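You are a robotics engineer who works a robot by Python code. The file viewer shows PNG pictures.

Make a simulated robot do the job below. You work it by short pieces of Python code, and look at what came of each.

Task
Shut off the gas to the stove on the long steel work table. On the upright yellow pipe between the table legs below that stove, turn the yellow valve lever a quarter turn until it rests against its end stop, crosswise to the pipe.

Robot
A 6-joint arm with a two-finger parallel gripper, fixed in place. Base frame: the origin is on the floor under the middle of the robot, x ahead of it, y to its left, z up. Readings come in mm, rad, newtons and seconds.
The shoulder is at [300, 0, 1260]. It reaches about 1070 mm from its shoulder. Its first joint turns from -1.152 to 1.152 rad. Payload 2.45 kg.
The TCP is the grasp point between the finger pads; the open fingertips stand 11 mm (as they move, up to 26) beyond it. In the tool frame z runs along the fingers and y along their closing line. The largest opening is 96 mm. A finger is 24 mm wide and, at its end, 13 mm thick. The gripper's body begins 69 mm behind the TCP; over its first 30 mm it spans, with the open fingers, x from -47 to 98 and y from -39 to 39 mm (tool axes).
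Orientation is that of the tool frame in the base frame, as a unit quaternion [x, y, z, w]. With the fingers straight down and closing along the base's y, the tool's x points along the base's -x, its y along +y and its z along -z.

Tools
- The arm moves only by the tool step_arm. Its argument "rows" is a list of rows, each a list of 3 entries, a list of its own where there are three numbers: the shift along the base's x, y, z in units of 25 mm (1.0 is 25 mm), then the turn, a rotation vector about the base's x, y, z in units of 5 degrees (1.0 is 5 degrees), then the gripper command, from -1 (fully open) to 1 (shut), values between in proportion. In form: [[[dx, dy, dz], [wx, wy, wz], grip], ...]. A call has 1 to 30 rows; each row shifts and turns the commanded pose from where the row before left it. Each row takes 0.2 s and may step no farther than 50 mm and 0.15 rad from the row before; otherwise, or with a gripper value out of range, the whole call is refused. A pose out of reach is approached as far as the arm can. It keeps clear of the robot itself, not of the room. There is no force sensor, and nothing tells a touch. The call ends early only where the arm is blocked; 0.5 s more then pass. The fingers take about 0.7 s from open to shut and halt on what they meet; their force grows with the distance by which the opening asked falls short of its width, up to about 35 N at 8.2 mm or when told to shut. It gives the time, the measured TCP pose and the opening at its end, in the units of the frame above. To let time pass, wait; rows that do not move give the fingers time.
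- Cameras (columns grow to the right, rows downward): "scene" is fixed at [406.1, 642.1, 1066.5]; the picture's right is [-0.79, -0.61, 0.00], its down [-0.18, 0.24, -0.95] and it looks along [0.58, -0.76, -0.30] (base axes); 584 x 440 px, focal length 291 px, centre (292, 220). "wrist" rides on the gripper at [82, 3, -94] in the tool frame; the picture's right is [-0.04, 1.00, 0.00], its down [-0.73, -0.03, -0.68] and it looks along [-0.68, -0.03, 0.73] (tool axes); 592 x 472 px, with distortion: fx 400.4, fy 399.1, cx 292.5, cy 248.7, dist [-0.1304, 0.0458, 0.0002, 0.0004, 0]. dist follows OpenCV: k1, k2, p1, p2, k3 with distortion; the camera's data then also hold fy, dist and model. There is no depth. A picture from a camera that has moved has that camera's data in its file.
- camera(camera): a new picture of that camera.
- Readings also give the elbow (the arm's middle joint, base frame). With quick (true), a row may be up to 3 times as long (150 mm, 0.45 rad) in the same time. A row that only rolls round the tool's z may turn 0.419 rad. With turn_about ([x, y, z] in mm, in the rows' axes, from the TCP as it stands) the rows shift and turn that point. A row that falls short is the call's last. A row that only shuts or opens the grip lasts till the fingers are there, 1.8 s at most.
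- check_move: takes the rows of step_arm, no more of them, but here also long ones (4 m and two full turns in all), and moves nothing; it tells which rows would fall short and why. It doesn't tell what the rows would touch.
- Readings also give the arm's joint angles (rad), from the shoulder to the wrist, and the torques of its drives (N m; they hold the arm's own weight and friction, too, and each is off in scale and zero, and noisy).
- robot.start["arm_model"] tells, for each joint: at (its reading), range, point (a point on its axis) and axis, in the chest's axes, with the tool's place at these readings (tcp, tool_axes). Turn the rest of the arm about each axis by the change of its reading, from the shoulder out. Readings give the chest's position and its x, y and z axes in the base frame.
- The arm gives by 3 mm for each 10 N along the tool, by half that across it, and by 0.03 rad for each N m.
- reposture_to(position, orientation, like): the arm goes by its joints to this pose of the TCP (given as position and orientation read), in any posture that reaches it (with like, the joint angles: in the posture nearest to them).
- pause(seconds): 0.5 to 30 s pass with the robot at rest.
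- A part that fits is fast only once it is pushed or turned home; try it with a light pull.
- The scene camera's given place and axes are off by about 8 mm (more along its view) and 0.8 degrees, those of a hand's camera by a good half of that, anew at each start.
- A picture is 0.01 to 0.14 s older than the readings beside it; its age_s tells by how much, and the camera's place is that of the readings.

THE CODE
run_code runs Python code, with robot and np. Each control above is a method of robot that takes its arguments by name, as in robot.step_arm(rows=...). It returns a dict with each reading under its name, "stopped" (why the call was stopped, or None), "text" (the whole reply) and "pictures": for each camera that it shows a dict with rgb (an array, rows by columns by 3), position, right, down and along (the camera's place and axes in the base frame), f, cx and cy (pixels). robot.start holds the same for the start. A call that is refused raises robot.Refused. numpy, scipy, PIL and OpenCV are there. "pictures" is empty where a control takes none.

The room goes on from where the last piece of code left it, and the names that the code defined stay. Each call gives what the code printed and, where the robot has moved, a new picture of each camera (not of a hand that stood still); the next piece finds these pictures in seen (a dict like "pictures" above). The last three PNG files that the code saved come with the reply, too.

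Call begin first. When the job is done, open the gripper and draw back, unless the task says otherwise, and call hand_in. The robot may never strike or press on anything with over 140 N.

Request:
begin()

```text
The code runs in /workdir/runs/start0.
time: 0.0
position: [560.4, -21.3, 713.9]
orientation: [0.0, 1.0, 0.0, -0.001]
finger_gap: 95.9
joint angles: [0.08, -0.37, 0.0, 2.316, 0.0, -1.946, -0.08]
joint torques: [0.21, 2.22, 0.03, 10.48, 0.01, 0.04, 0.0]
elbow: [178.0, 9.1, 828.4]
chest position: [300.6, 0.2, 1260.0]
chest axes: [[1.0, -0.0002, -0.0015], [0.0002, 1.0, -0.0001], [0.0015, 0.0001, 1.0]]
at 0 s; pictures: scene, wrist
```

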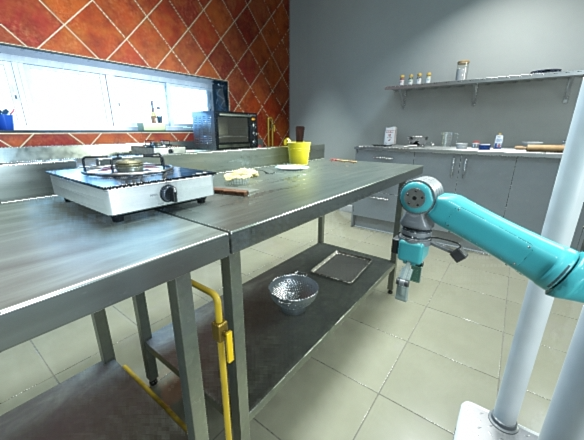

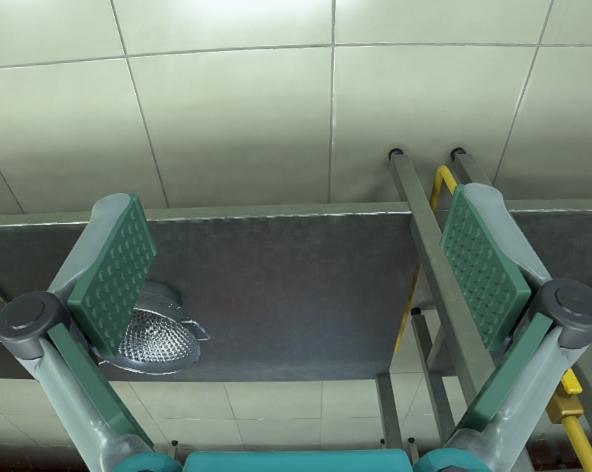

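```python
from PIL import Image
import cv2
s=robot.start
for k,v in s.items():
    if k!='pictures': print(k, v)
for c,p in s['pictures'].items():
    print(c,{k:v for k,v in p.items() if k!='rgb'})
im=Image.fromarray(s['pictures']['scene']['rgb'])
im.crop((160,240,300,440)).resize((840,1200),Image.BICUBIC).save('a.png')
im=Image.fromarray(s['pictures']['wrist']['rgb'])
im.resize((1184,944),Image.BICUBIC).save('b.png')
```

```text
stopped None
text time: 0.0
position: [560.4, -21.3, 713.9]
orientation: [0.0, 1.0, 0.0, -0.001]
finger_gap: 95.9
joint angles: [0.08, -0.37, 0.0, 2.316, 0.0, -1.946, -0.08]
joint torques: [0.21, 2.22, 0.03, 10.48, 0.01, 0.04, 0.0]
elbow: [178.0, 9.1, 828.4]
chest position: [300.6, 0.2, 1260.0]
chest axes: [[1.0, -0.0002, -0.0015], [0.0002, 1.0, -0.0001], [0.0015, 0.0001, 1.0]]
time 0.0
position [560.4, -21.3, 713.9]
orientation [0.0, 1.0, 0.0, -0.001]
finger_gap 95.9
joint angles [0.08, -0.37, 0.0, 2.316, 0.0, -1.946, -0.08]
joint torques [0.21, 2.22, 0.03, 10.48, 0.01, 0.04, 0.0]
elbow [178.0, 9.1, 828.4]
chest position [300.6, 0.2, 1260.0]
chest axes [[1.0, -0.0002, -0.0015], [0.0002, 1.0, -0.0001], [0.0015, 0.0001, 1.0]]
arm_model {'at': [0.07994, -0.36931, 0.0, 2.31623, -0.00035, -1.94622, -0.08029], 'range': [[-1.11701, 1.11701], [-1.46608, 2.16421], [0.0, 0.0], [0.03491, 2.56563], [-2.86234, 2.86234], [-2.00713, 2.00713], [-3.00197, 3.00197]], 'point': [[-2.0, -0.1, 100.8], [-1.9, -0.1, 0.8], [-49.8, 3.7, -123.8], [-123.3, 9.7, -429.4], [8.9, -0.9, -421.0], [257.6, -20.9, -322.0], [257.8, -20.9, -392.0]], 'axis': [[0.0015, 0.0001, -1.0], [-0.0799, -0.9968, -0.0002], [0.0, 0.0, 0.0], [-0.0799, -0.9968, -0.0002], [0.9266, -0.0744, 0.3687], [-0.0801, -0.9968, 0.0002], [0.0021, -0.0004, -1.0]], 'slides': [False, False, False, False, False,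 False, False], 'tcp': [258.1, -20.9, -543.6], 'tool_axes': [[-1.0, -0.0001, -0.0021], [-0.0001, 1.0, -0.0004], [0.0021, -0.0004, -1.0]]}
scene {'position': array([ 406.1,  642.1, 1066.5]), 'right': array([-0.7924, -0.61  ,  0.    ]), 'down': array([-0.1823,  0.2369, -0.9543]), 'along': array([ 0.5821, -0.7562, -0.2989]), 'f': 291.0, 'cx': 292.0, 'cy': 220.0, 'age_s': 0.092}
wrist {'position': array([478.4, -17.1, 808.3]), 'right': array([ 4.100e-02,  9.992e-01, -1.000e-04]), 'down': array([ 0.7343, -0.03  ,  0.6781]), 'along': array([ 0.6776, -0.0279, -0.7349]), 'f': 400.4, 'cx': 292.5, 'cy': 248.7, 'fy': 399.1, 'dist': array([-0.1304,  0.0458,  0.0002,  0.0004,  0.    ]), 'model': 'radial', 'age_s': 0.086}
at 0 s; pictures: a.png, b.png
```

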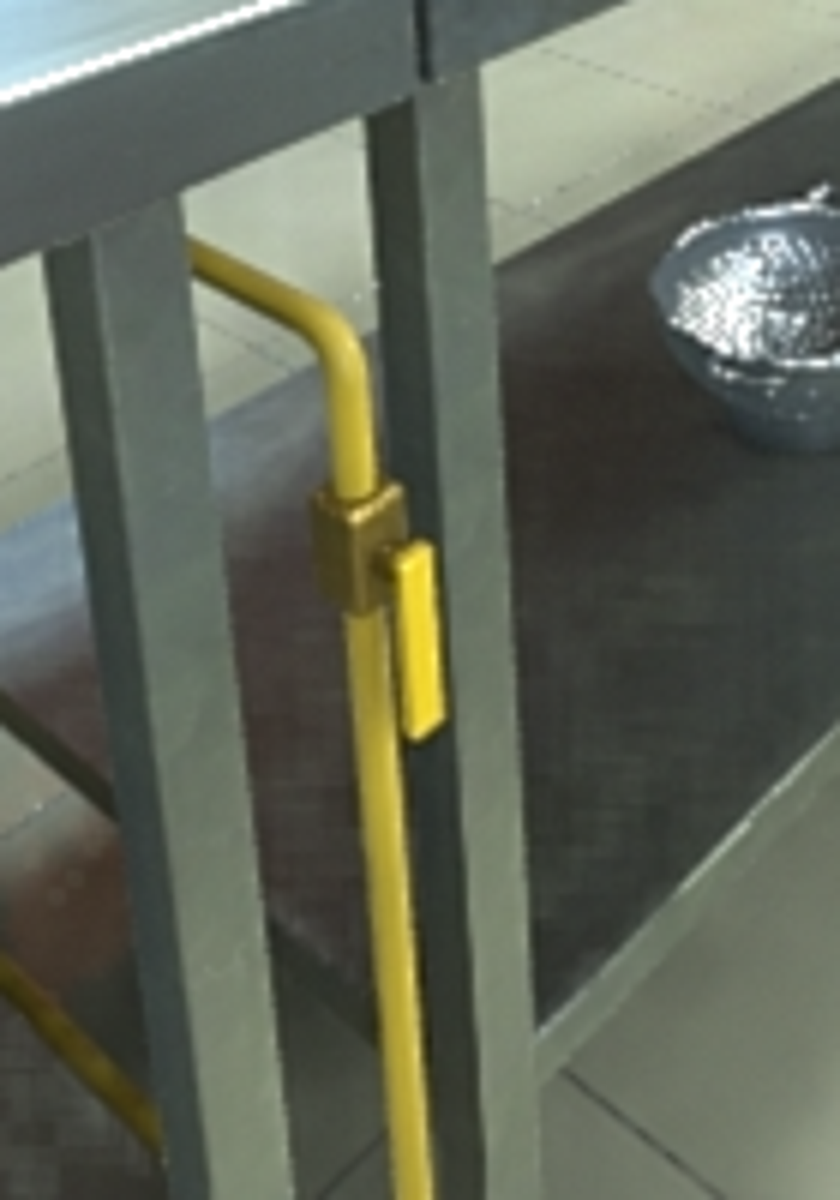

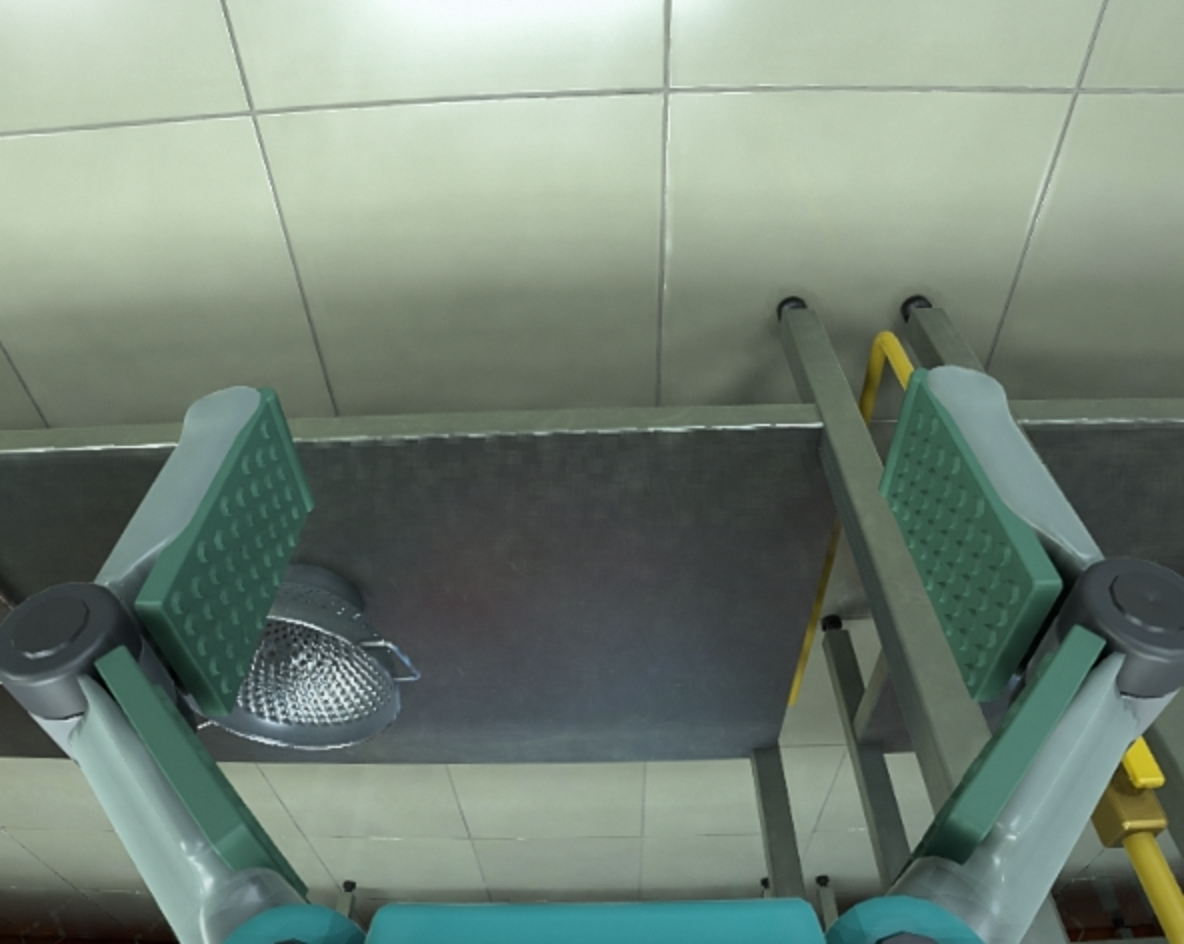

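```python
from scipy.spatial.transform import Rotation as Rot
def ray(p,u,v):
    if 'dist' in p:
        K=np.array([[p['f'],0,p['cx']],[0,p['fy'],p['cy']],[0,0,1]])
        x,y=cv2.undistortPointsIter(np.array([[[u,v]]],float),K,np.array(p['dist']),None,None,(3,100,1e-10))[0,0]
    else:
        x=(u-p['cx'])/p['f'];y=(v-p['cy'])/p['f']
    d=x*np.array(p['right'])+y*np.array(p['down'])+np.array(p['along'])
    return np.array(p['position'],float),d/np.linalg.norm(d)
def proj(p,X):
    X=np.atleast_2d(X)-p['position']
    c=np.stack([X@p['right'],X@p['down'],X@p['along']],1)
    x=c[:,0]/c[:,2];y=c[:,1]/c[:,2]
    if 'dist' in p:
        k1,k2,p1,p2,k3=p['dist'];r2=x*x+y*y
        g=1+k1*r2+k2*r2*r2
        x,y=x*g+2*p1*x*y+p2*(r2+2*x*x),y*g+p1*(r2+2*y*y)+2*p2*x*y
    return np.stack([x*p['f']+p['cx'],y*p.get('fy',p['f'])+p['cy']],1)
def tri(rs):
    A=np.zeros((3,3));b=np.zeros(3)
    for o,d in rs:
        M=np.eye(3)-np.outer(d,d);A+=M;b+=M@o
    X=np.linalg.solve(A,b)
    return X,[round(float(np.linalg.norm(np.cross(X-o,d))),1) for o,d in rs]
def hit(r,ax,val):
    o,d=r;return o+d*(val-o[ax])/d[ax]
S0=s['pictures']['scene'];W0=s['pictures']['wrist']
print(tri([ray(S0,229.2,331.5),ray(W0,575,391)]))
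print('foot1',hit(ray(W0,396,154),2,0),'foot2',hit(ray(W0,458,154),2,0))
for uv in [(230,234),(423,167),(0,316)]:
    print(hit(ray(S0,*uv),2,850),hit(ray(S0,*uv),2,900))
print(hit(ray(S0,230.5,362),0,790))
```

```text
(array([877.33721035, 274.61115692, 612.96731139]), [3.6, 3.6])
foot1 [938.43812924 200.34764652   0.        ] foot2 [941.21179474 345.89491012   0.        ]
[872.08525465 256.05633052 850.        ] [764.46741293 345.21191239 900.        ]
[  853.6391984  -1216.60442146   850.        ] [ 750.28141586 -787.34243036  900.        ]
[870.7225358  618.83463305 850.        ] [763.41940975 624.20769701 900.        ]
[790.         344.74595304 622.18356498]
at 0 s; pictures: none, as the robot has not moved
```

```python
cur={'p':np.array(s['position'],float),'R':Rot.from_quat([0,1,0,0]),'g':-1.0}
Rdown=Rot.from_quat([0,1,0,0])
def rows_to(p,R,g=None,vs=25,ws=0.09,frm=None):
    frm=frm or cur
    g=frm['g'] if g is None else g
    d=np.array(p,float)-frm['p'];w=(R*frm['R'].inv()).as_rotvec()
    n=int(max(1,np.ceil(np.linalg.norm(d)/vs),np.ceil(np.linalg.norm(w)/ws)))
    return [[(d/n/25).tolist(),(np.degrees(w)/n/5).tolist(),float(g)] for i in range(n)]
def show(r):
    print({k:r[k] for k in ['time','position','orientation','finger_gap','joint angles','joint torques','elbow','stopped']})
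def go(p,R=None,g=None,vs=25,ws=0.09):
    R=cur['R'] if R is None else R
    rows=rows_to(p,R,g,vs,ws)
    for i in range(0,len(rows),30):
        r=robot.step_arm(rows=rows[i:i+30])
        if r['stopped']:
            print('STOPPED',r['text']);cur['p']=np.array(r['position']);cur['R']=Rot.from_quat(r['orientation']);return r
    cur['p']=np.array(p,float);cur['R']=R
    if g is not None: cur['g']=g
    show(r);return r
R1=Rot.from_euler('y',-47,degrees=True)*Rdown
rows=rows_to([720,270,600],R1)
print(len(rows));print(robot.check_move(rows=rows)['text'])
```

```text
15
every row is in reach
at 0 s; pictures: scene, wrist
```

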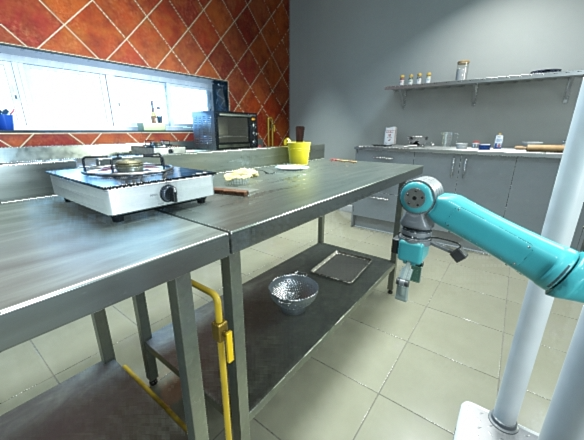

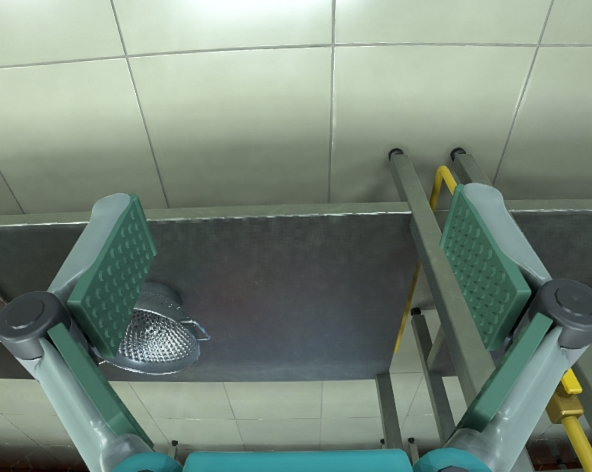

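```python
r=go([720,270,600],R1)
W1=robot.camera(camera='wrist')['pictures']['wrist']
def big(p,name,box=None,k=2,flip=False):
    im=Image.fromarray(p['rgb'])
    if box: im=im.crop(box)
    im=im.resize((im.width*k,im.height*k),Image.BICUBIC)
    if flip: im=im.rotate(180)
    im.save(name)
```

```text
{'time': 4.2, 'position': [718.5, 267.8, 602.0], 'orientation': [-0.002, 0.918, 0.0, 0.398], 'finger_gap': 95.9, 'joint angles': [-0.81, -0.141, 0.0, 1.667, -0.675, -1.004, 1.025], 'joint torques': [-0.31, 9.89, 0.14, 11.68, -0.75, 0.52, -0.06], 'elbow': [286.4, -18.4, 811.7], 'stopped': None}
at 4 s; pictures: scene, wrist
```

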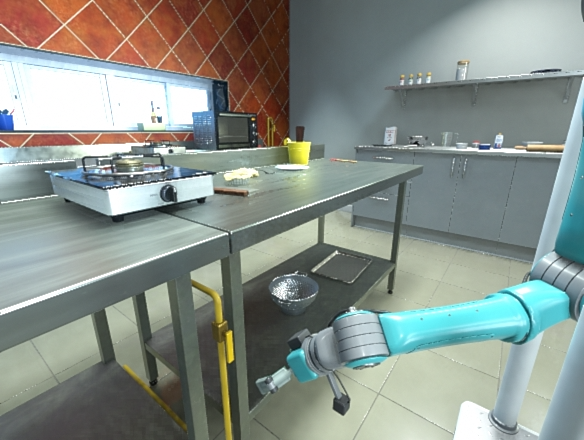

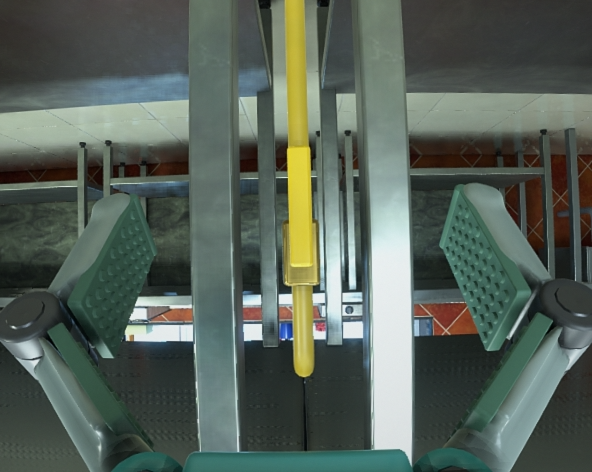

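```python
big(W1,'a.png',(240,130,360,310),6,True)
R2=Rot.from_euler('z',25,degrees=True)*R1
r=go([780,225,600],R2)
W2=robot.camera(camera='wrist')['pictures']['wrist']
big(W2,'b.png',None,2,True)
```

```text
{'time': 6.4, 'position': [778.4, 224.8, 601.6], 'orientation': [-0.199, 0.896, 0.087, 0.386], 'finger_gap': 95.9, 'joint angles': [-0.442, -0.152, 0.0, 1.679, -0.005, -0.71, 0.007], 'joint torques': [0.23, 9.75, 0.17, 11.7, 0.07, 1.16, -0.06], 'elbow': [276.4, -9.4, 816.5], 'stopped': None}
at 6 s; pictures: scene, wrist, a.png, b.png
```

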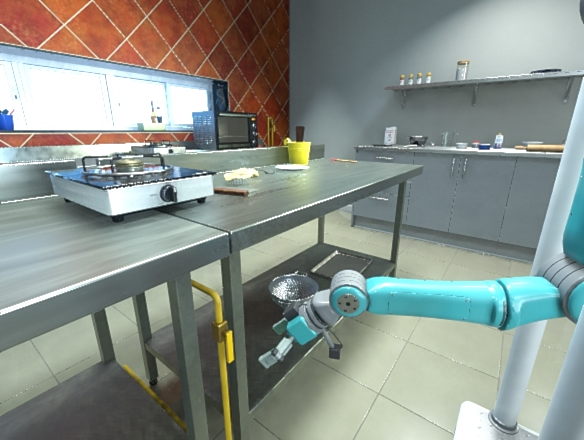

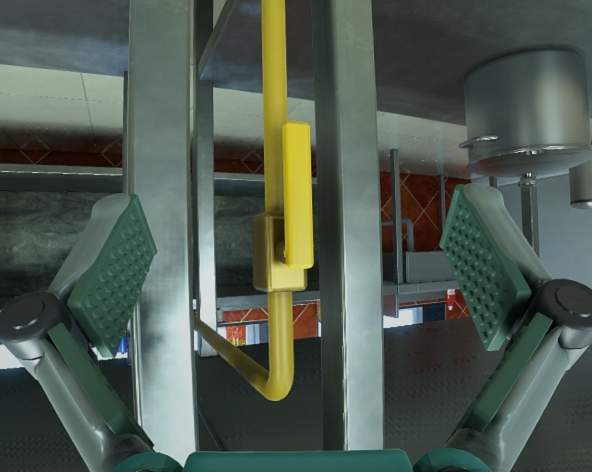

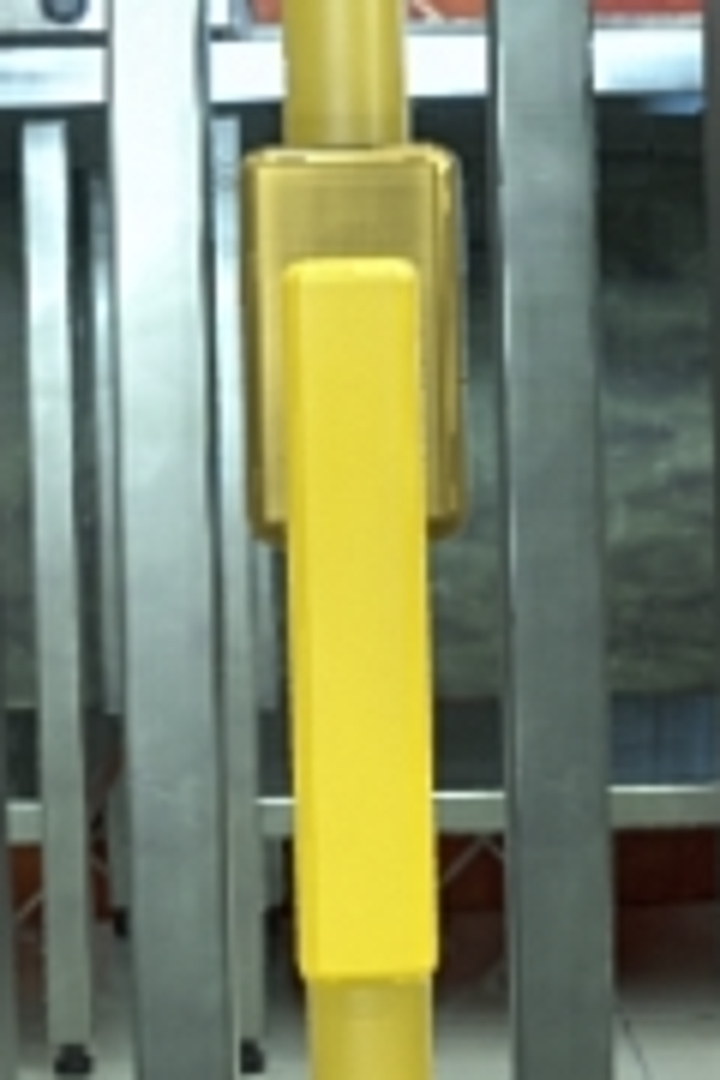

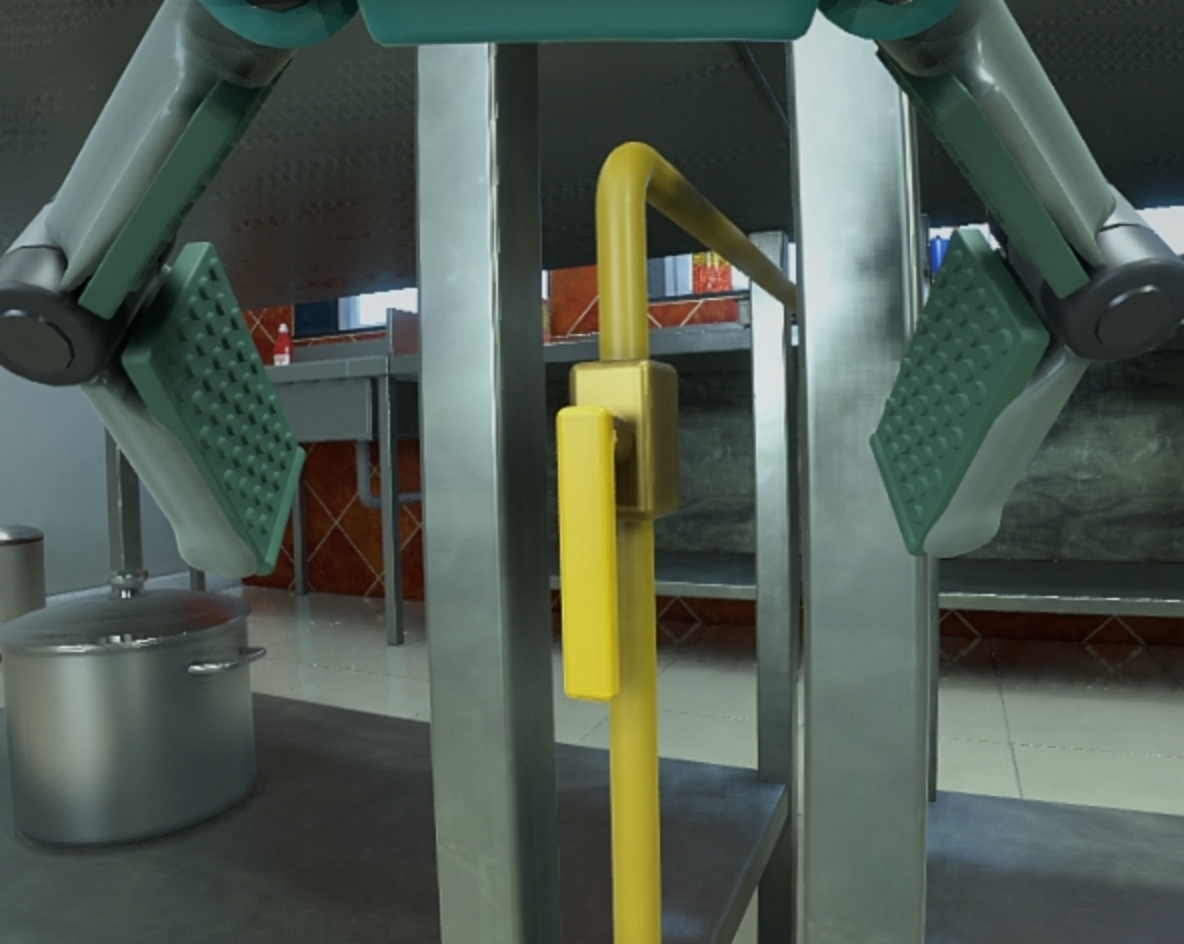

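```python
big(W2,'a.png',(230,110,340,310),6,True)
R3=Rot.from_euler('z',-25,degrees=True)*R1
print(robot.check_move(rows=rows_to([790,315,600],R3))['text'])
r=go([790,315,600],R3)
W3=robot.camera(camera='wrist')['pictures']['wrist']
big(W3,'b.png',(250,100,360,300),6,True)
```

```text
every row is in reach
{'time': 8.9, 'position': [787.6, 315.0, 601.2], 'orientation': [0.196, 0.895, -0.087, 0.39], 'finger_gap': 95.9, 'joint angles': [-0.846, 0.185, 0.0, 1.299, -0.817, -1.3, 1.433], 'joint torques': [0.17, 20.46, -0.13, 10.73, -0.96, 0.29, -0.02], 'elbow': [379.5, 91.6, 829.6], 'stopped': None}
at 9 s; pictures: scene, wrist, a.png, b.png
```

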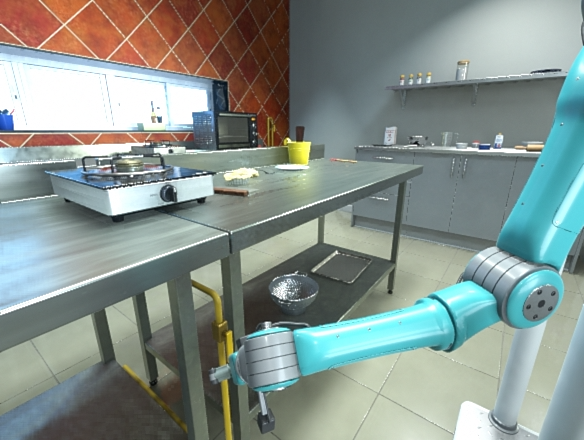

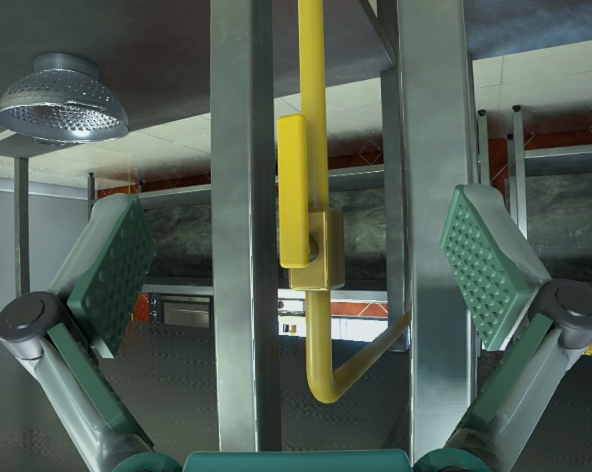

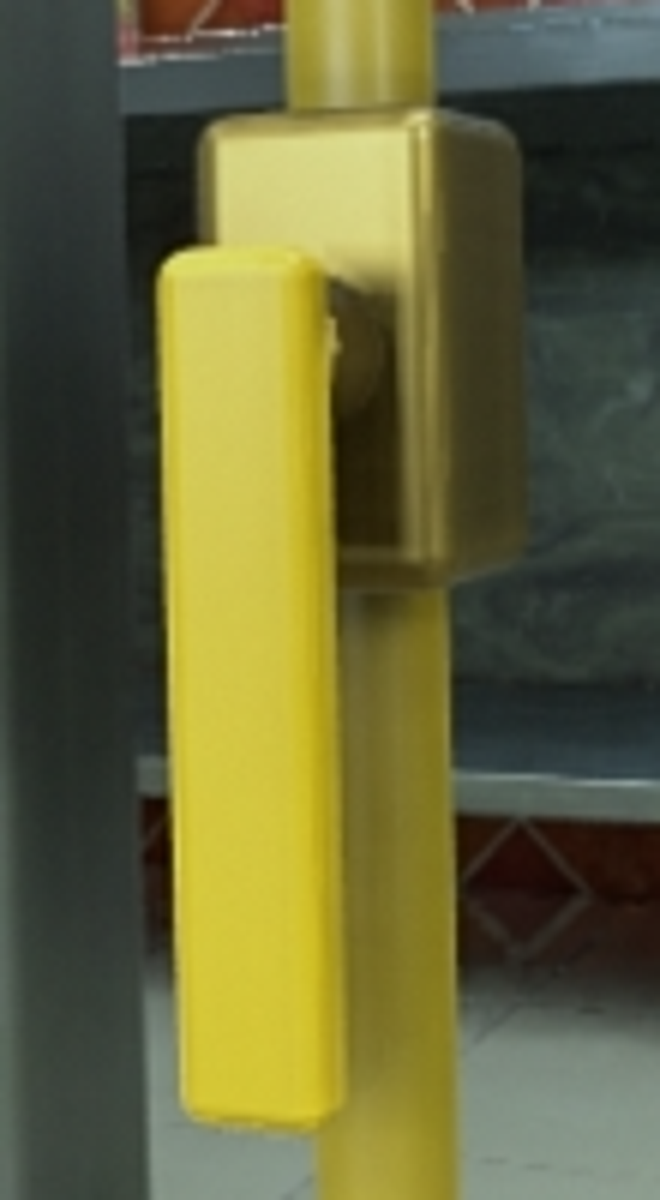

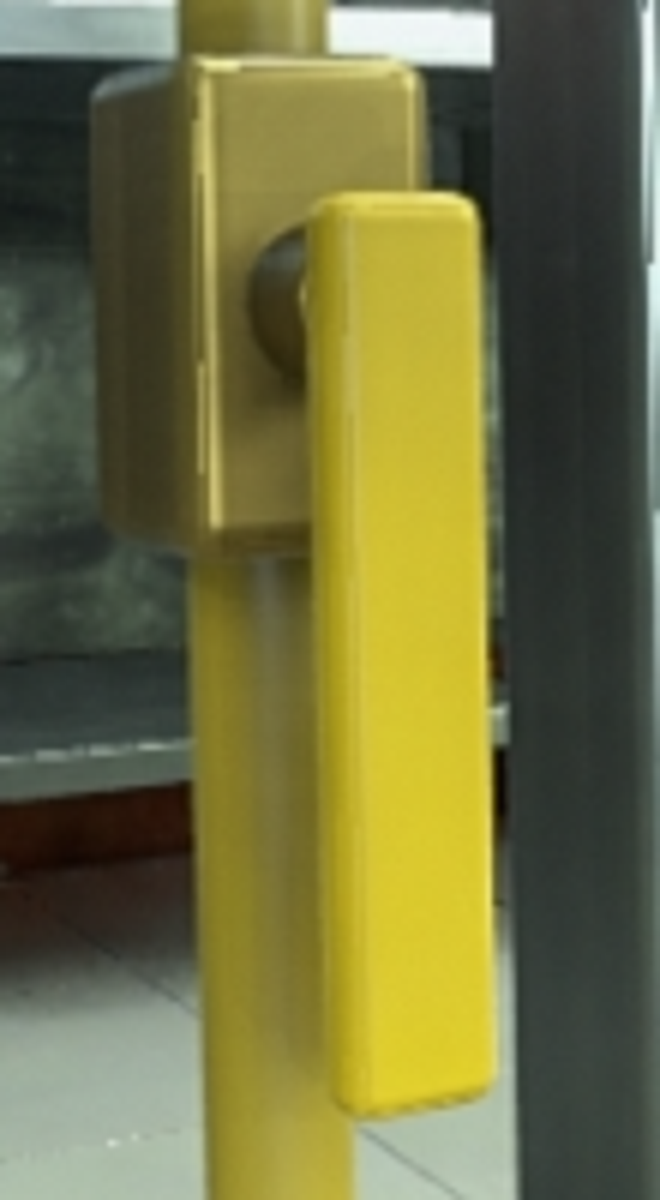

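```python
B1=(240,130,360,310);B2=(230,110,340,310);B3=(250,100,360,300)
def fr(p,B,X,Y,k=6): return ray(p,B[2]-X/k-0.5,B[3]-Y/k-0.5)
for n,a,b,c in [('lev top',(352,260),(228,250),(412,193)),('lev bot',(370,980),(250,1127),(430,1112)),('body top',(351,147),(315,113),(312,58)),('body bot',(358,540),(325,588),(325,555)),('pipe above',(346,140),(362,105),(254,52))]:
    print(n,tri([fr(W1,B1,*a),fr(W2,B2,*b),fr(W3,B3,*c)]))
def line2(rs):
    A=[];b=[]
    for o,d in rs:
        n=np.array([-d[1],d[0]]);n/=np.linalg.norm(n);A.append(n);b.append(n@o[:2])
    X=np.linalg.lstsq(np.array(A),np.array(b),rcond=None)[0];return X,np.array(A)@X-b
print('leg R front inner',line2([ray(W1,231,200),ray(W2,189,200),ray(W3,250,200)]))
print('leg R front outer',line2([ray(W1,189,200),ray(W3,211,200)]))
print('leg L front inner',line2([ray(W1,369,200),ray(W2,342,200),ray(W3,411,200)]))
print('leg L front outer',line2([ray(W1,411,200),ray(W2,380,200)]))
for p,B,pts in [(W1,B1,[(285,400),(422,400),(298,900),(436,900)]),]:
    for q in pts: print(hit(fr(p,B,*q),0,880))
```

```text
lev top (array([872.55946458, 271.14056037, 615.42561059]), [1.0, 0.4, 0.6])
lev bot (array([872.5491588 , 271.61410399, 530.14955948]), [1.5, 0.4, 1.2])
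body top (array([894.6332904 , 270.86001408, 630.26987997]), [1.1, 0.5, 0.7])
body bot (array([894.06196013, 271.19956865, 580.63205897]), [1.2, 0.3, 1.0])
pipe above (array([908.7996557 , 271.25647347, 632.32678514]), [1.1, 0.5, 0.7])
leg R front inner (array([919.86006879, 215.5958281 ]), array([ 1.03635222, -0.59771066, -0.50929961]))
leg R front outer (array([923.34952937, 178.32479025]), array([0.00000000e+00, 2.27373675e-13]))
leg L front inner (array([922.05942335, 328.81456097]), array([ 0.81991372, -0.41878176, -0.45446695]))
leg L front outer (array([919.72683125, 362.26969303]), array([1.42108547e-13, 5.68434189e-14]))
[880.         278.92381882 599.90946899]
[880.         262.61028749 599.43223482]
[880.         279.20916883 539.62659327]
[880.         262.64180762 539.07142777]
at 9 s; pictures: none, as the robot has not moved
```

```python
piv=np.array([877,271.2,605.4])
Rg=Rot.from_euler('y',-75,degrees=True)*Rdown
zt=Rg.apply([0,0,1]);print(zt)
Pg=piv+np.array([0,0,-52])-13*zt;print(Pg)
def arc_pose(a,P=None,R=None):
    P=Pg if P is None else P;R=Rg if R is None else R
    Q=Rot.from_euler('x',a,degrees=True)
    return piv+Q.apply(P-piv),Q*R
for sg in (1,-1):
    rows=rows_to(Pg,Rg,vs=100,ws=0.4);f={'p':Pg,'R':Rg,'g':-1}
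    for a in range(10,101,10):
        p,R=arc_pose(sg*a);rows+=rows_to(p,R,vs=100,ws=0.4,frm=f);f={'p':p,'R':R,'g':-1}
    print(sg,len(rows),robot.check_move(rows=rows)['text'])
r=go([790,271.2,580],Rg,g=0.0)
r=go(Pg-45*zt,Rg)
```

```text
[ 0.96592583  0.         -0.25881905]
[864.44296426 271.2        556.76464759]
1 12 would fall short: row 8, 9, 10, 11, 12 (row 8: joint 6 at its end (1 is at the shoulder); short by 8.0 mm and 0.209 rad; another posture of the arm reaches the last pose)
-1 12 every row is in reach
{'time': 11.1, 'position': [788.7, 270.1, 580.2], 'orientation': [0.0, 0.794, -0.002, 0.608], 'finger_gap': 47.8, 'joint angles': [-0.78, -0.028, 0.0, 1.253, -1.553, -0.749, 1.798], 'joint torques': [0.27, 12.74, -0.01, 10.74, -1.01, -0.27, 0.01], 'elbow': [319.5, 20.8, 813.9], 'stopped': None}
{'time': 11.9, 'position': [820.3, 270.9, 569.7], 'orientation': [0.0, 0.794, -0.002, 0.608], 'finger_gap': 47.8, 'joint angles': [-0.726, 0.04, 0.0, 1.138, -1.625, -0.7, 1.866], 'joint torques': [-0.38, 14.59, 0.23, 10.49, -0.85, -0.39, -0.07], 'elbow': [344.8, 38.0, 815.7], 'stopped': None}
at 12 s; pictures: scene, wrist
```

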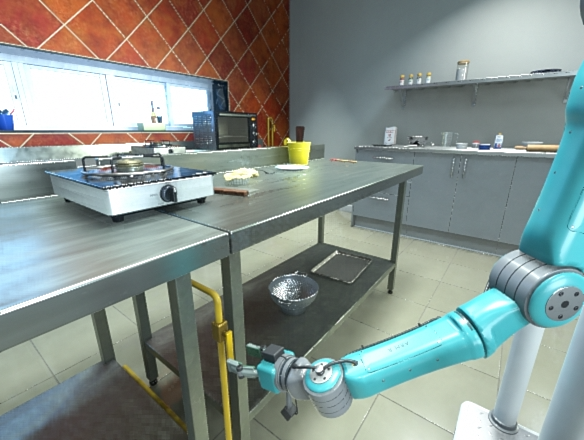

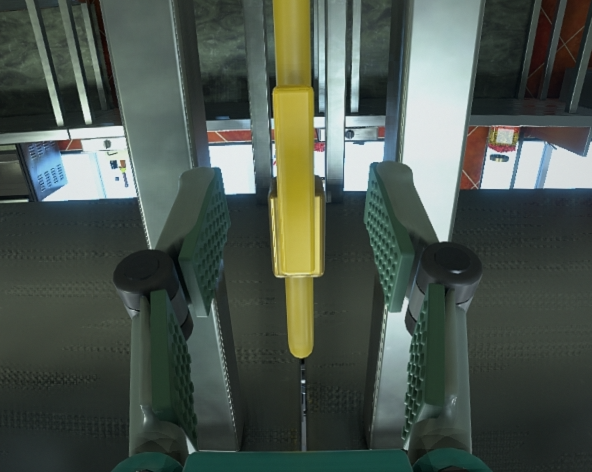

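```python
W4=robot.camera(camera='wrist')['pictures']['wrist']
r=go([770,271.2,585],Rg)
R0=cur['R']
for a in (-60,-120,-180):
    Rn=R0*Rot.from_euler('z',a,degrees=True)
    t=robot.check_move(rows=rows_to(cur['p'],Rn,ws=0.14))['text'];print(t)
    if 'every row' not in t: break
    r=go(cur['p'],Rn,ws=0.14)
Rg2=cur['R']
```

```text
{'time': 13.0, 'position': [768.1, 271.0, 584.5], 'orientation': [0.0, 0.795, -0.002, 0.607], 'finger_gap': 47.8, 'joint angles': [-0.82, -0.065, 0.0, 1.302, -1.525, -0.785, 1.78], 'joint torques': [0.51, 12.13, 0.04, 10.68, -1.08, -0.19, -0.01], 'elbow': [310.6, 6.1, 811.8], 'stopped': None}
every row is in reach
{'time': 15.2, 'position': [767.7, 271.8, 585.6], 'orientation': [-0.396, 0.688, -0.304, 0.526], 'finger_gap': 47.8, 'joint angles': [-0.82, -0.065, 0.0, 1.302, -1.529, -0.787, 0.737], 'joint torques': [0.46, 11.98, -0.08, 10.65, -0.95, -0.22, -0.06], 'elbow': [309.3, 9.5, 812.8], 'stopped': None}
every row is in reach
{'time': 17.2, 'position': [767.5, 271.8, 585.3], 'orientation': [0.687, -0.397, 0.527, -0.304], 'finger_gap': 47.8, 'joint angles': [-0.82, -0.065, 0.0, 1.302, -1.529, -0.785, -0.311], 'joint torques': [-0.38, 11.91, 0.19, 10.68, -0.97, -0.34, -0.01], 'elbow': [310.2, 6.1, 814.1], 'stopped': None}
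every row is in reach
{'time': 19.1, 'position': [768.3, 273.4, 586.6], 'orientation': [0.792, 0.002, 0.61, 0.0], 'finger_gap': 47.8, 'joint angles': [-0.822, -0.066, 0.0, 1.299, -1.541, -0.785, -1.347], 'joint torques': [0.49, 11.54, 0.03, 10.4, -1.07, -0.25, -0.03], 'elbow': [310.2, 6.1, 814.1], 'stopped': None}
at 19 s; pictures: scene, wrist
```

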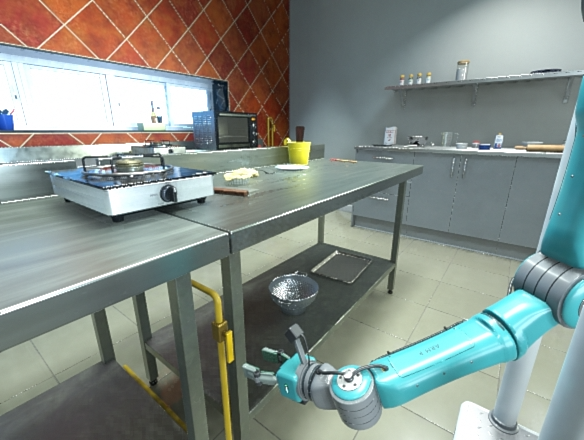

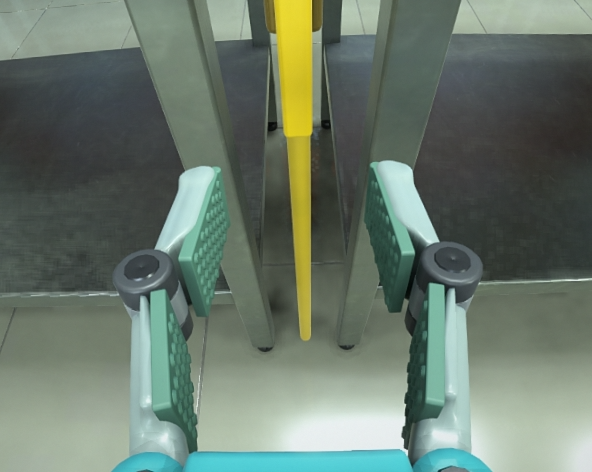

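```python
Rg=Rg2
for sg in (1,-1):
    rows=rows_to(Pg,Rg,vs=100,ws=0.4);f={'p':Pg,'R':Rg,'g':-1}
    for a in range(5,101,5):
        p,R=arc_pose(sg*a);rows+=rows_to(p,R,vs=100,ws=0.4,frm=f);f={'p':p,'R':R,'g':-1}
    print(sg,len(rows),robot.check_move(rows=rows)['text'])
r=go(Pg-35*zt,Rg,vs=15)
W5=robot.camera(camera='wrist')['pictures']['wrist']
def lever_pts(a,x=872.5):
    Q=Rot.from_euler('x',a,degrees=True)
    return np.array([piv+Q.apply([x-piv[0],y,z]) for y,z in [(-8,10),(8,10),(8,-75),(-8,-75)]])
def overlay(p,a,name,k=2,box=None):
    im=cv2.resize(p['rgb'],None,fx=k,fy=k,interpolation=cv2.INTER_CUBIC)
    q=(proj(p,lever_pts(a))+0.5)*k-0.5
    cv2.polylines(im,[np.round(q*16).astype(np.int32)],True,(255,0,0),1,cv2.LINE_AA,4)
    im=Image.fromarray(im)
    if box: im=im.crop([b*k for b in box])
    im.save(name)
overlay(W5,0,'a.png');overlay(W4,0,'b.png')
```

```text
1 21 every row is in reach
-1 21 every row is in reach
{'time': 20.5, 'position': [828.9, 269.8, 566.7], 'orientation': [0.792, 0.0, 0.611, -0.001], 'finger_gap': 47.8, 'joint angles': [-0.71, 0.058, 0.0, 1.11, -1.66, -0.682, -1.243], 'joint torques': [0.13, 15.23, 0.06, 10.41, -0.83, -0.37, -0.02], 'elbow': [348.5, 45.4, 818.7], 'stopped': None}
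at 20 s; pictures: scene, wrist, a.png, b.png
```

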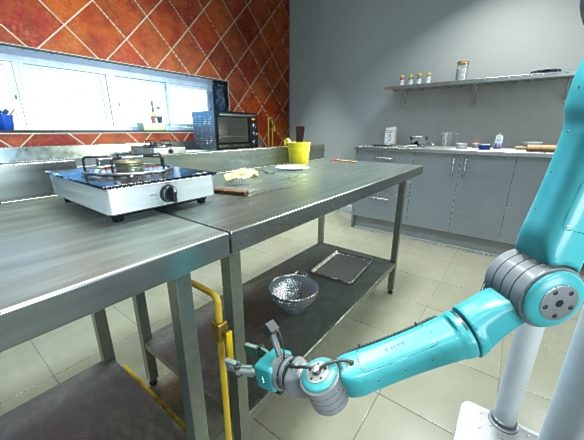

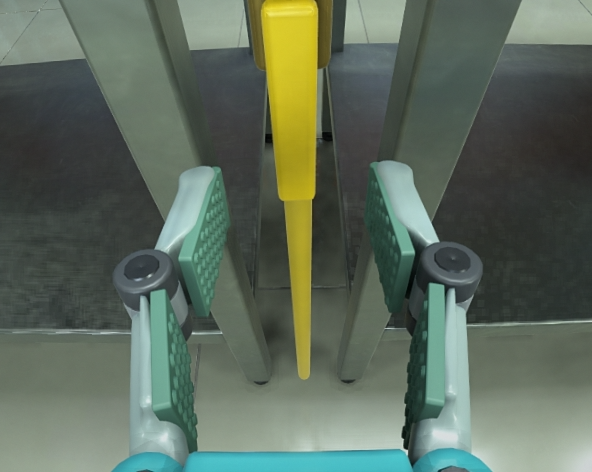

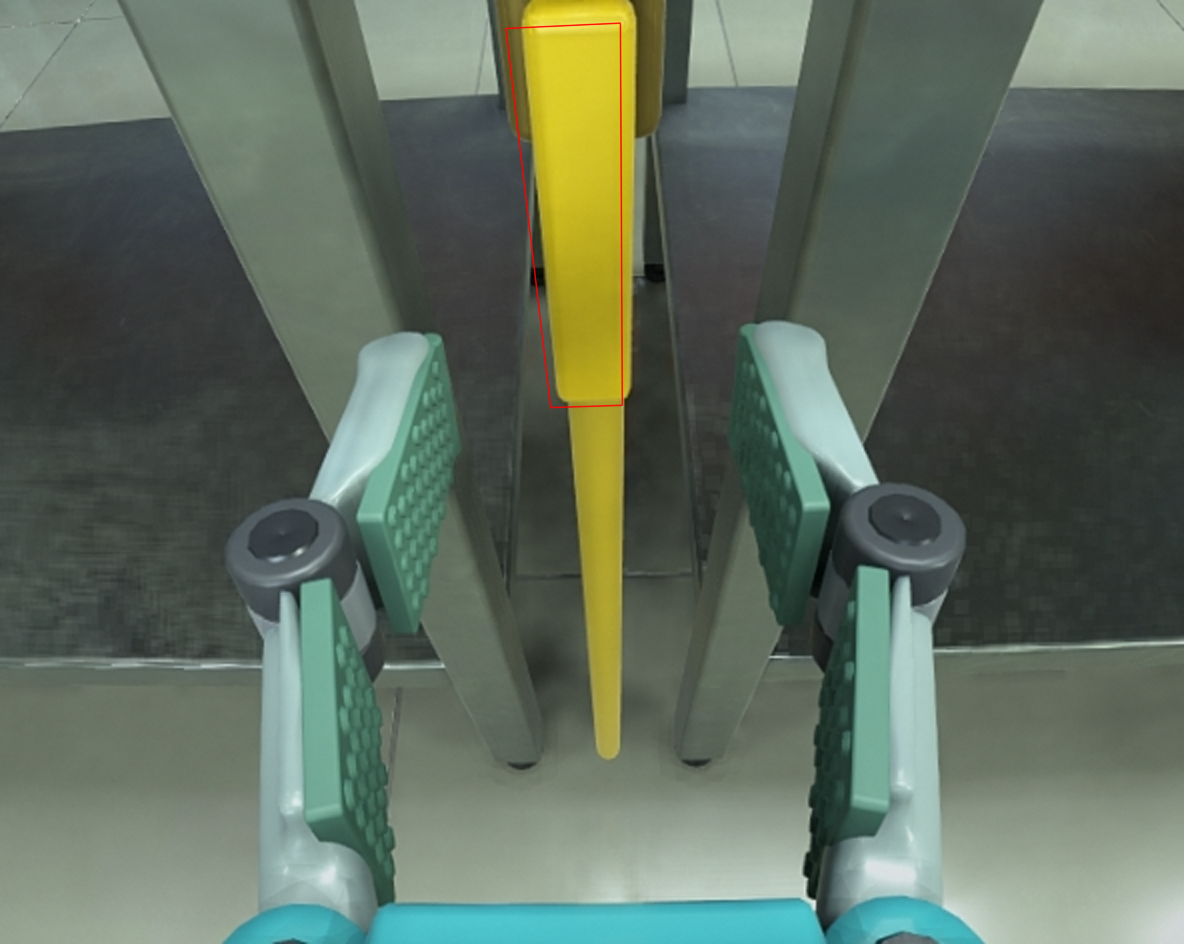

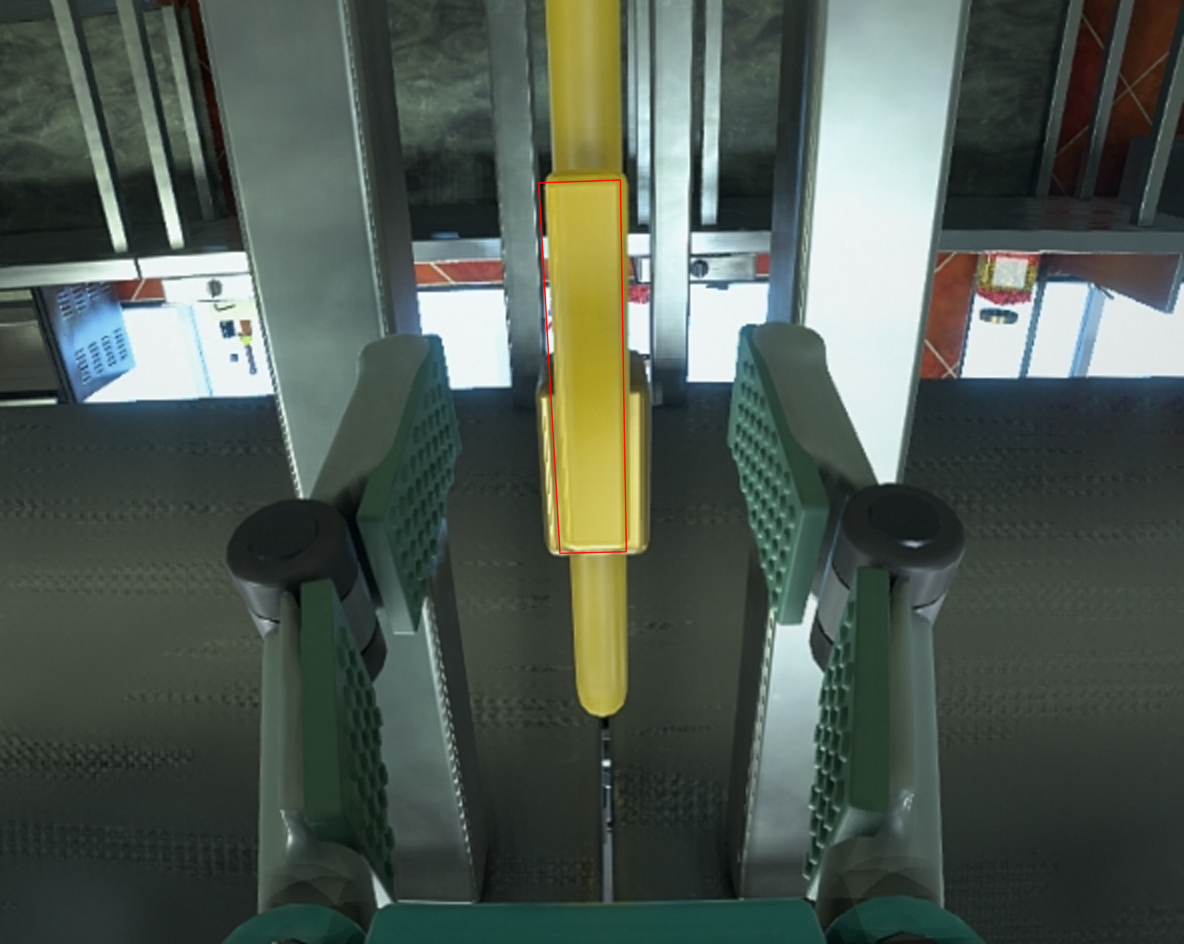

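```python
piv=np.array([877,271.0,605.4])
Pg=piv+np.array([0,0,-52])-12*zt
r=go(Pg+[0,0.5,-0.5],Rg,vs=8)
r=robot.step_arm(rows=[[[0,0,0],[0,0,0],0.45]]*3);cur['g']=0.45;show(r)
Sx=robot.camera(camera='scene')['pictures']['scene']
big(Sx,'a.png',(190,300,310,420),8)
```

```text
{'time': 21.9, 'position': [862.7, 272.2, 557.0], 'orientation': [0.792, 0.0, 0.611, -0.001], 'finger_gap': 47.8, 'joint angles': [-0.661, 0.145, 0.0, 0.972, -1.751, -0.646, -1.15], 'joint torques': [0.51, 19.18, 0.01, 10.43, -0.84, -0.48, -0.01], 'elbow': [383.4, 63.8, 824.1], 'stopped': None}
{'time': 22.8, 'position': [863.9, 271.2, 556.7], 'orientation': [0.792, 0.0, 0.611, 0.0], 'finger_gap': 26.2, 'joint angles': [-0.66, 0.147, 0.0, 0.967, -1.752, -0.646, -1.15], 'joint torques': [0.0, 17.85, 0.06, 10.23, -0.81, -0.58, 0.02], 'elbow': [383.7, 61.7, 827.3], 'stopped': None}
at 23 s; pictures: scene, wrist, a.png
```

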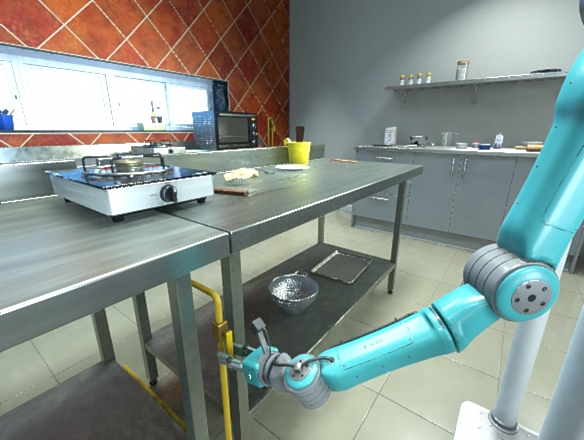

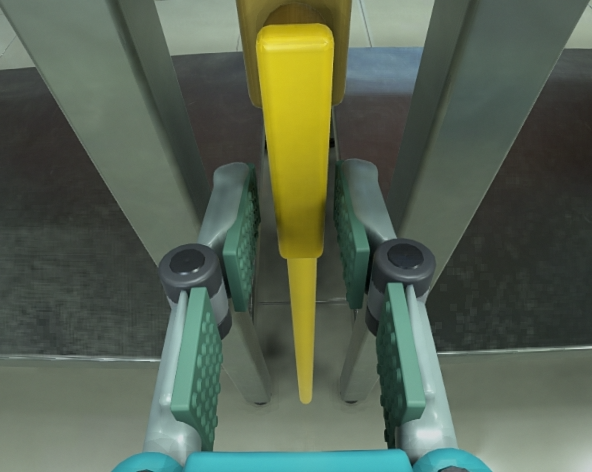

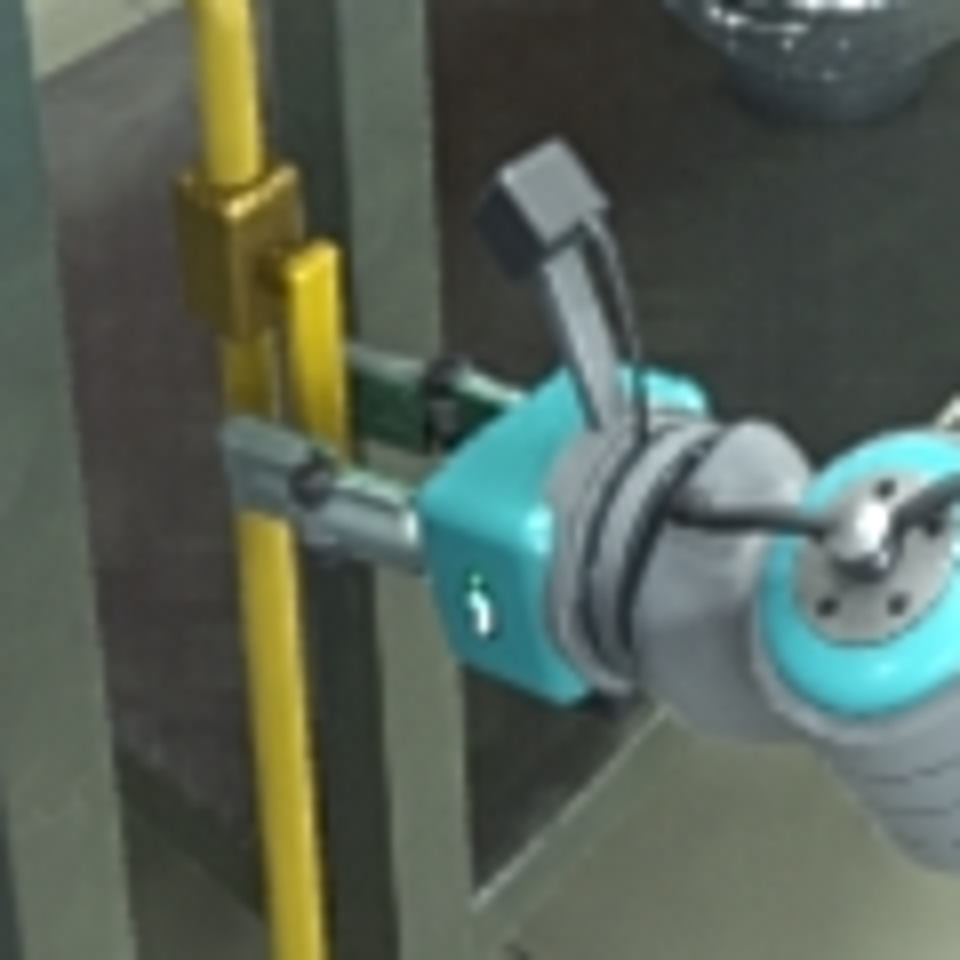

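```python
W6=robot.camera(camera='wrist')['pictures']['wrist']
o,d1=ray(W6,253,166);o,d2=ray(W6,336,163)
t=26.2/abs(d1[1]-d2[1]);print('tip upper corners',o+t*d1,o+t*d2)
r=robot.step_arm(rows=[[[0,0,0],[0,0,0],0.65]]*2+[[[0,0,0],[0,0,0],1.0]]*4);cur['g']=1.0;show(r)
r=robot.pause(seconds=0.5);show(r)
W7=robot.camera(camera='wrist')['pictures']['wrist']
```

```text
tip upper corners [884.24465019 283.51192906 567.48998996] [884.65621664 257.31192906 567.23146831]
{'time': 25.0, 'position': [864.4, 271.0, 556.5], 'orientation': [0.792, -0.003, 0.61, -0.003], 'finger_gap': 15.9, 'joint angles': [-0.66, 0.145, 0.0, 0.972, -1.749, -0.644, -1.147], 'joint torques': [-2.57, 19.08, 0.03, 10.0, -1.03, 0.08, -0.22], 'elbow': [383.4, 64.0, 825.3], 'stopped': None}
{'time': 25.5, 'position': [864.4, 271.0, 556.5], 'orientation': [0.793, -0.003, 0.609, -0.002], 'finger_gap': 15.9, 'joint angles': [-0.66, 0.145, 0.0, 0.97, -1.749, -0.644, -1.147], 'joint torques': [-2.57, 18.56, -0.21, 10.29, -1.04, 0.54, -0.31], 'elbow': [383.4, 64.0, 825.3], 'stopped': None}
at 26 s; pictures: scene, wrist
```

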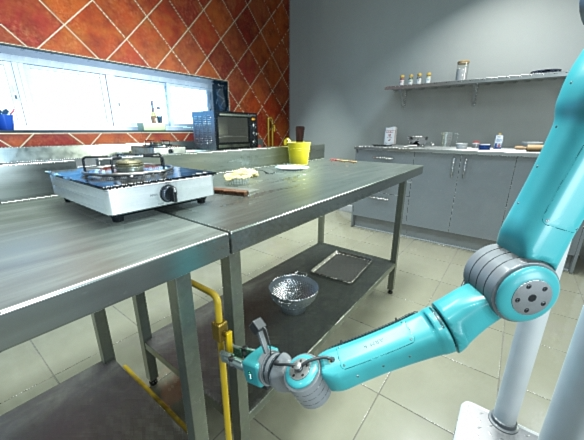

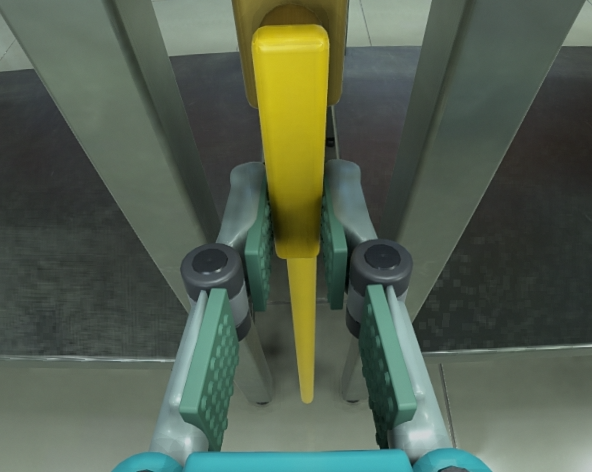

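```python
Pc=cur['p'].copy();Rc=cur['R'];ang=0.0
pivc=piv+np.array([0,0.5,-0.5])
def roll_of(r):
    return np.degrees((Rot.from_quat(r['orientation'])*Rc.inv()).as_rotvec())
def turn_to(a,step=1.5):
    global ang
    n=int(np.ceil(abs(a-ang)/step));rows=[];f=dict(cur)
    for b in np.linspace(ang,a,n+1)[1:]:
        Q=Rot.from_euler('x',b,degrees=True);p=pivc+Q.apply(Pc-pivc);R=Q*Rc
        rows+=rows_to(p,R,frm=f);f={'p':p,'R':R,'g':cur['g']}
    r=robot.step_arm(rows=rows)
    if r['stopped']: print('STOPPED',r['text'])
    cur.update(f);ang=a
    print('cmd',a,np.round(cur['p'],1),'meas',r['position'],np.round(roll_of(r),1),'gap',r['finger_gap'],'tq',r['joint torques'])
    return r
r=turn_to(1.5,0.75)
r=turn_to(3,0.75)
```

```text
cmd 1.5 [865.4 272.8 556. ] meas [865.4, 272.6, 556.8] [ 1.2 -0.1 -0.2] gap 15.9 tq [-2.6, 19.84, 0.03, 10.73, -1.09, 0.12, 0.01]
cmd 3 [865.4 274.1 556.1] meas [862.9, 272.4, 555.9] [ 3.1 -0.2 -0.2] gap 15.9 tq [-3.36, 18.62, -0.02, 10.1, -0.89, 0.5, 0.07]
at 27 s; pictures: scene, wrist
```

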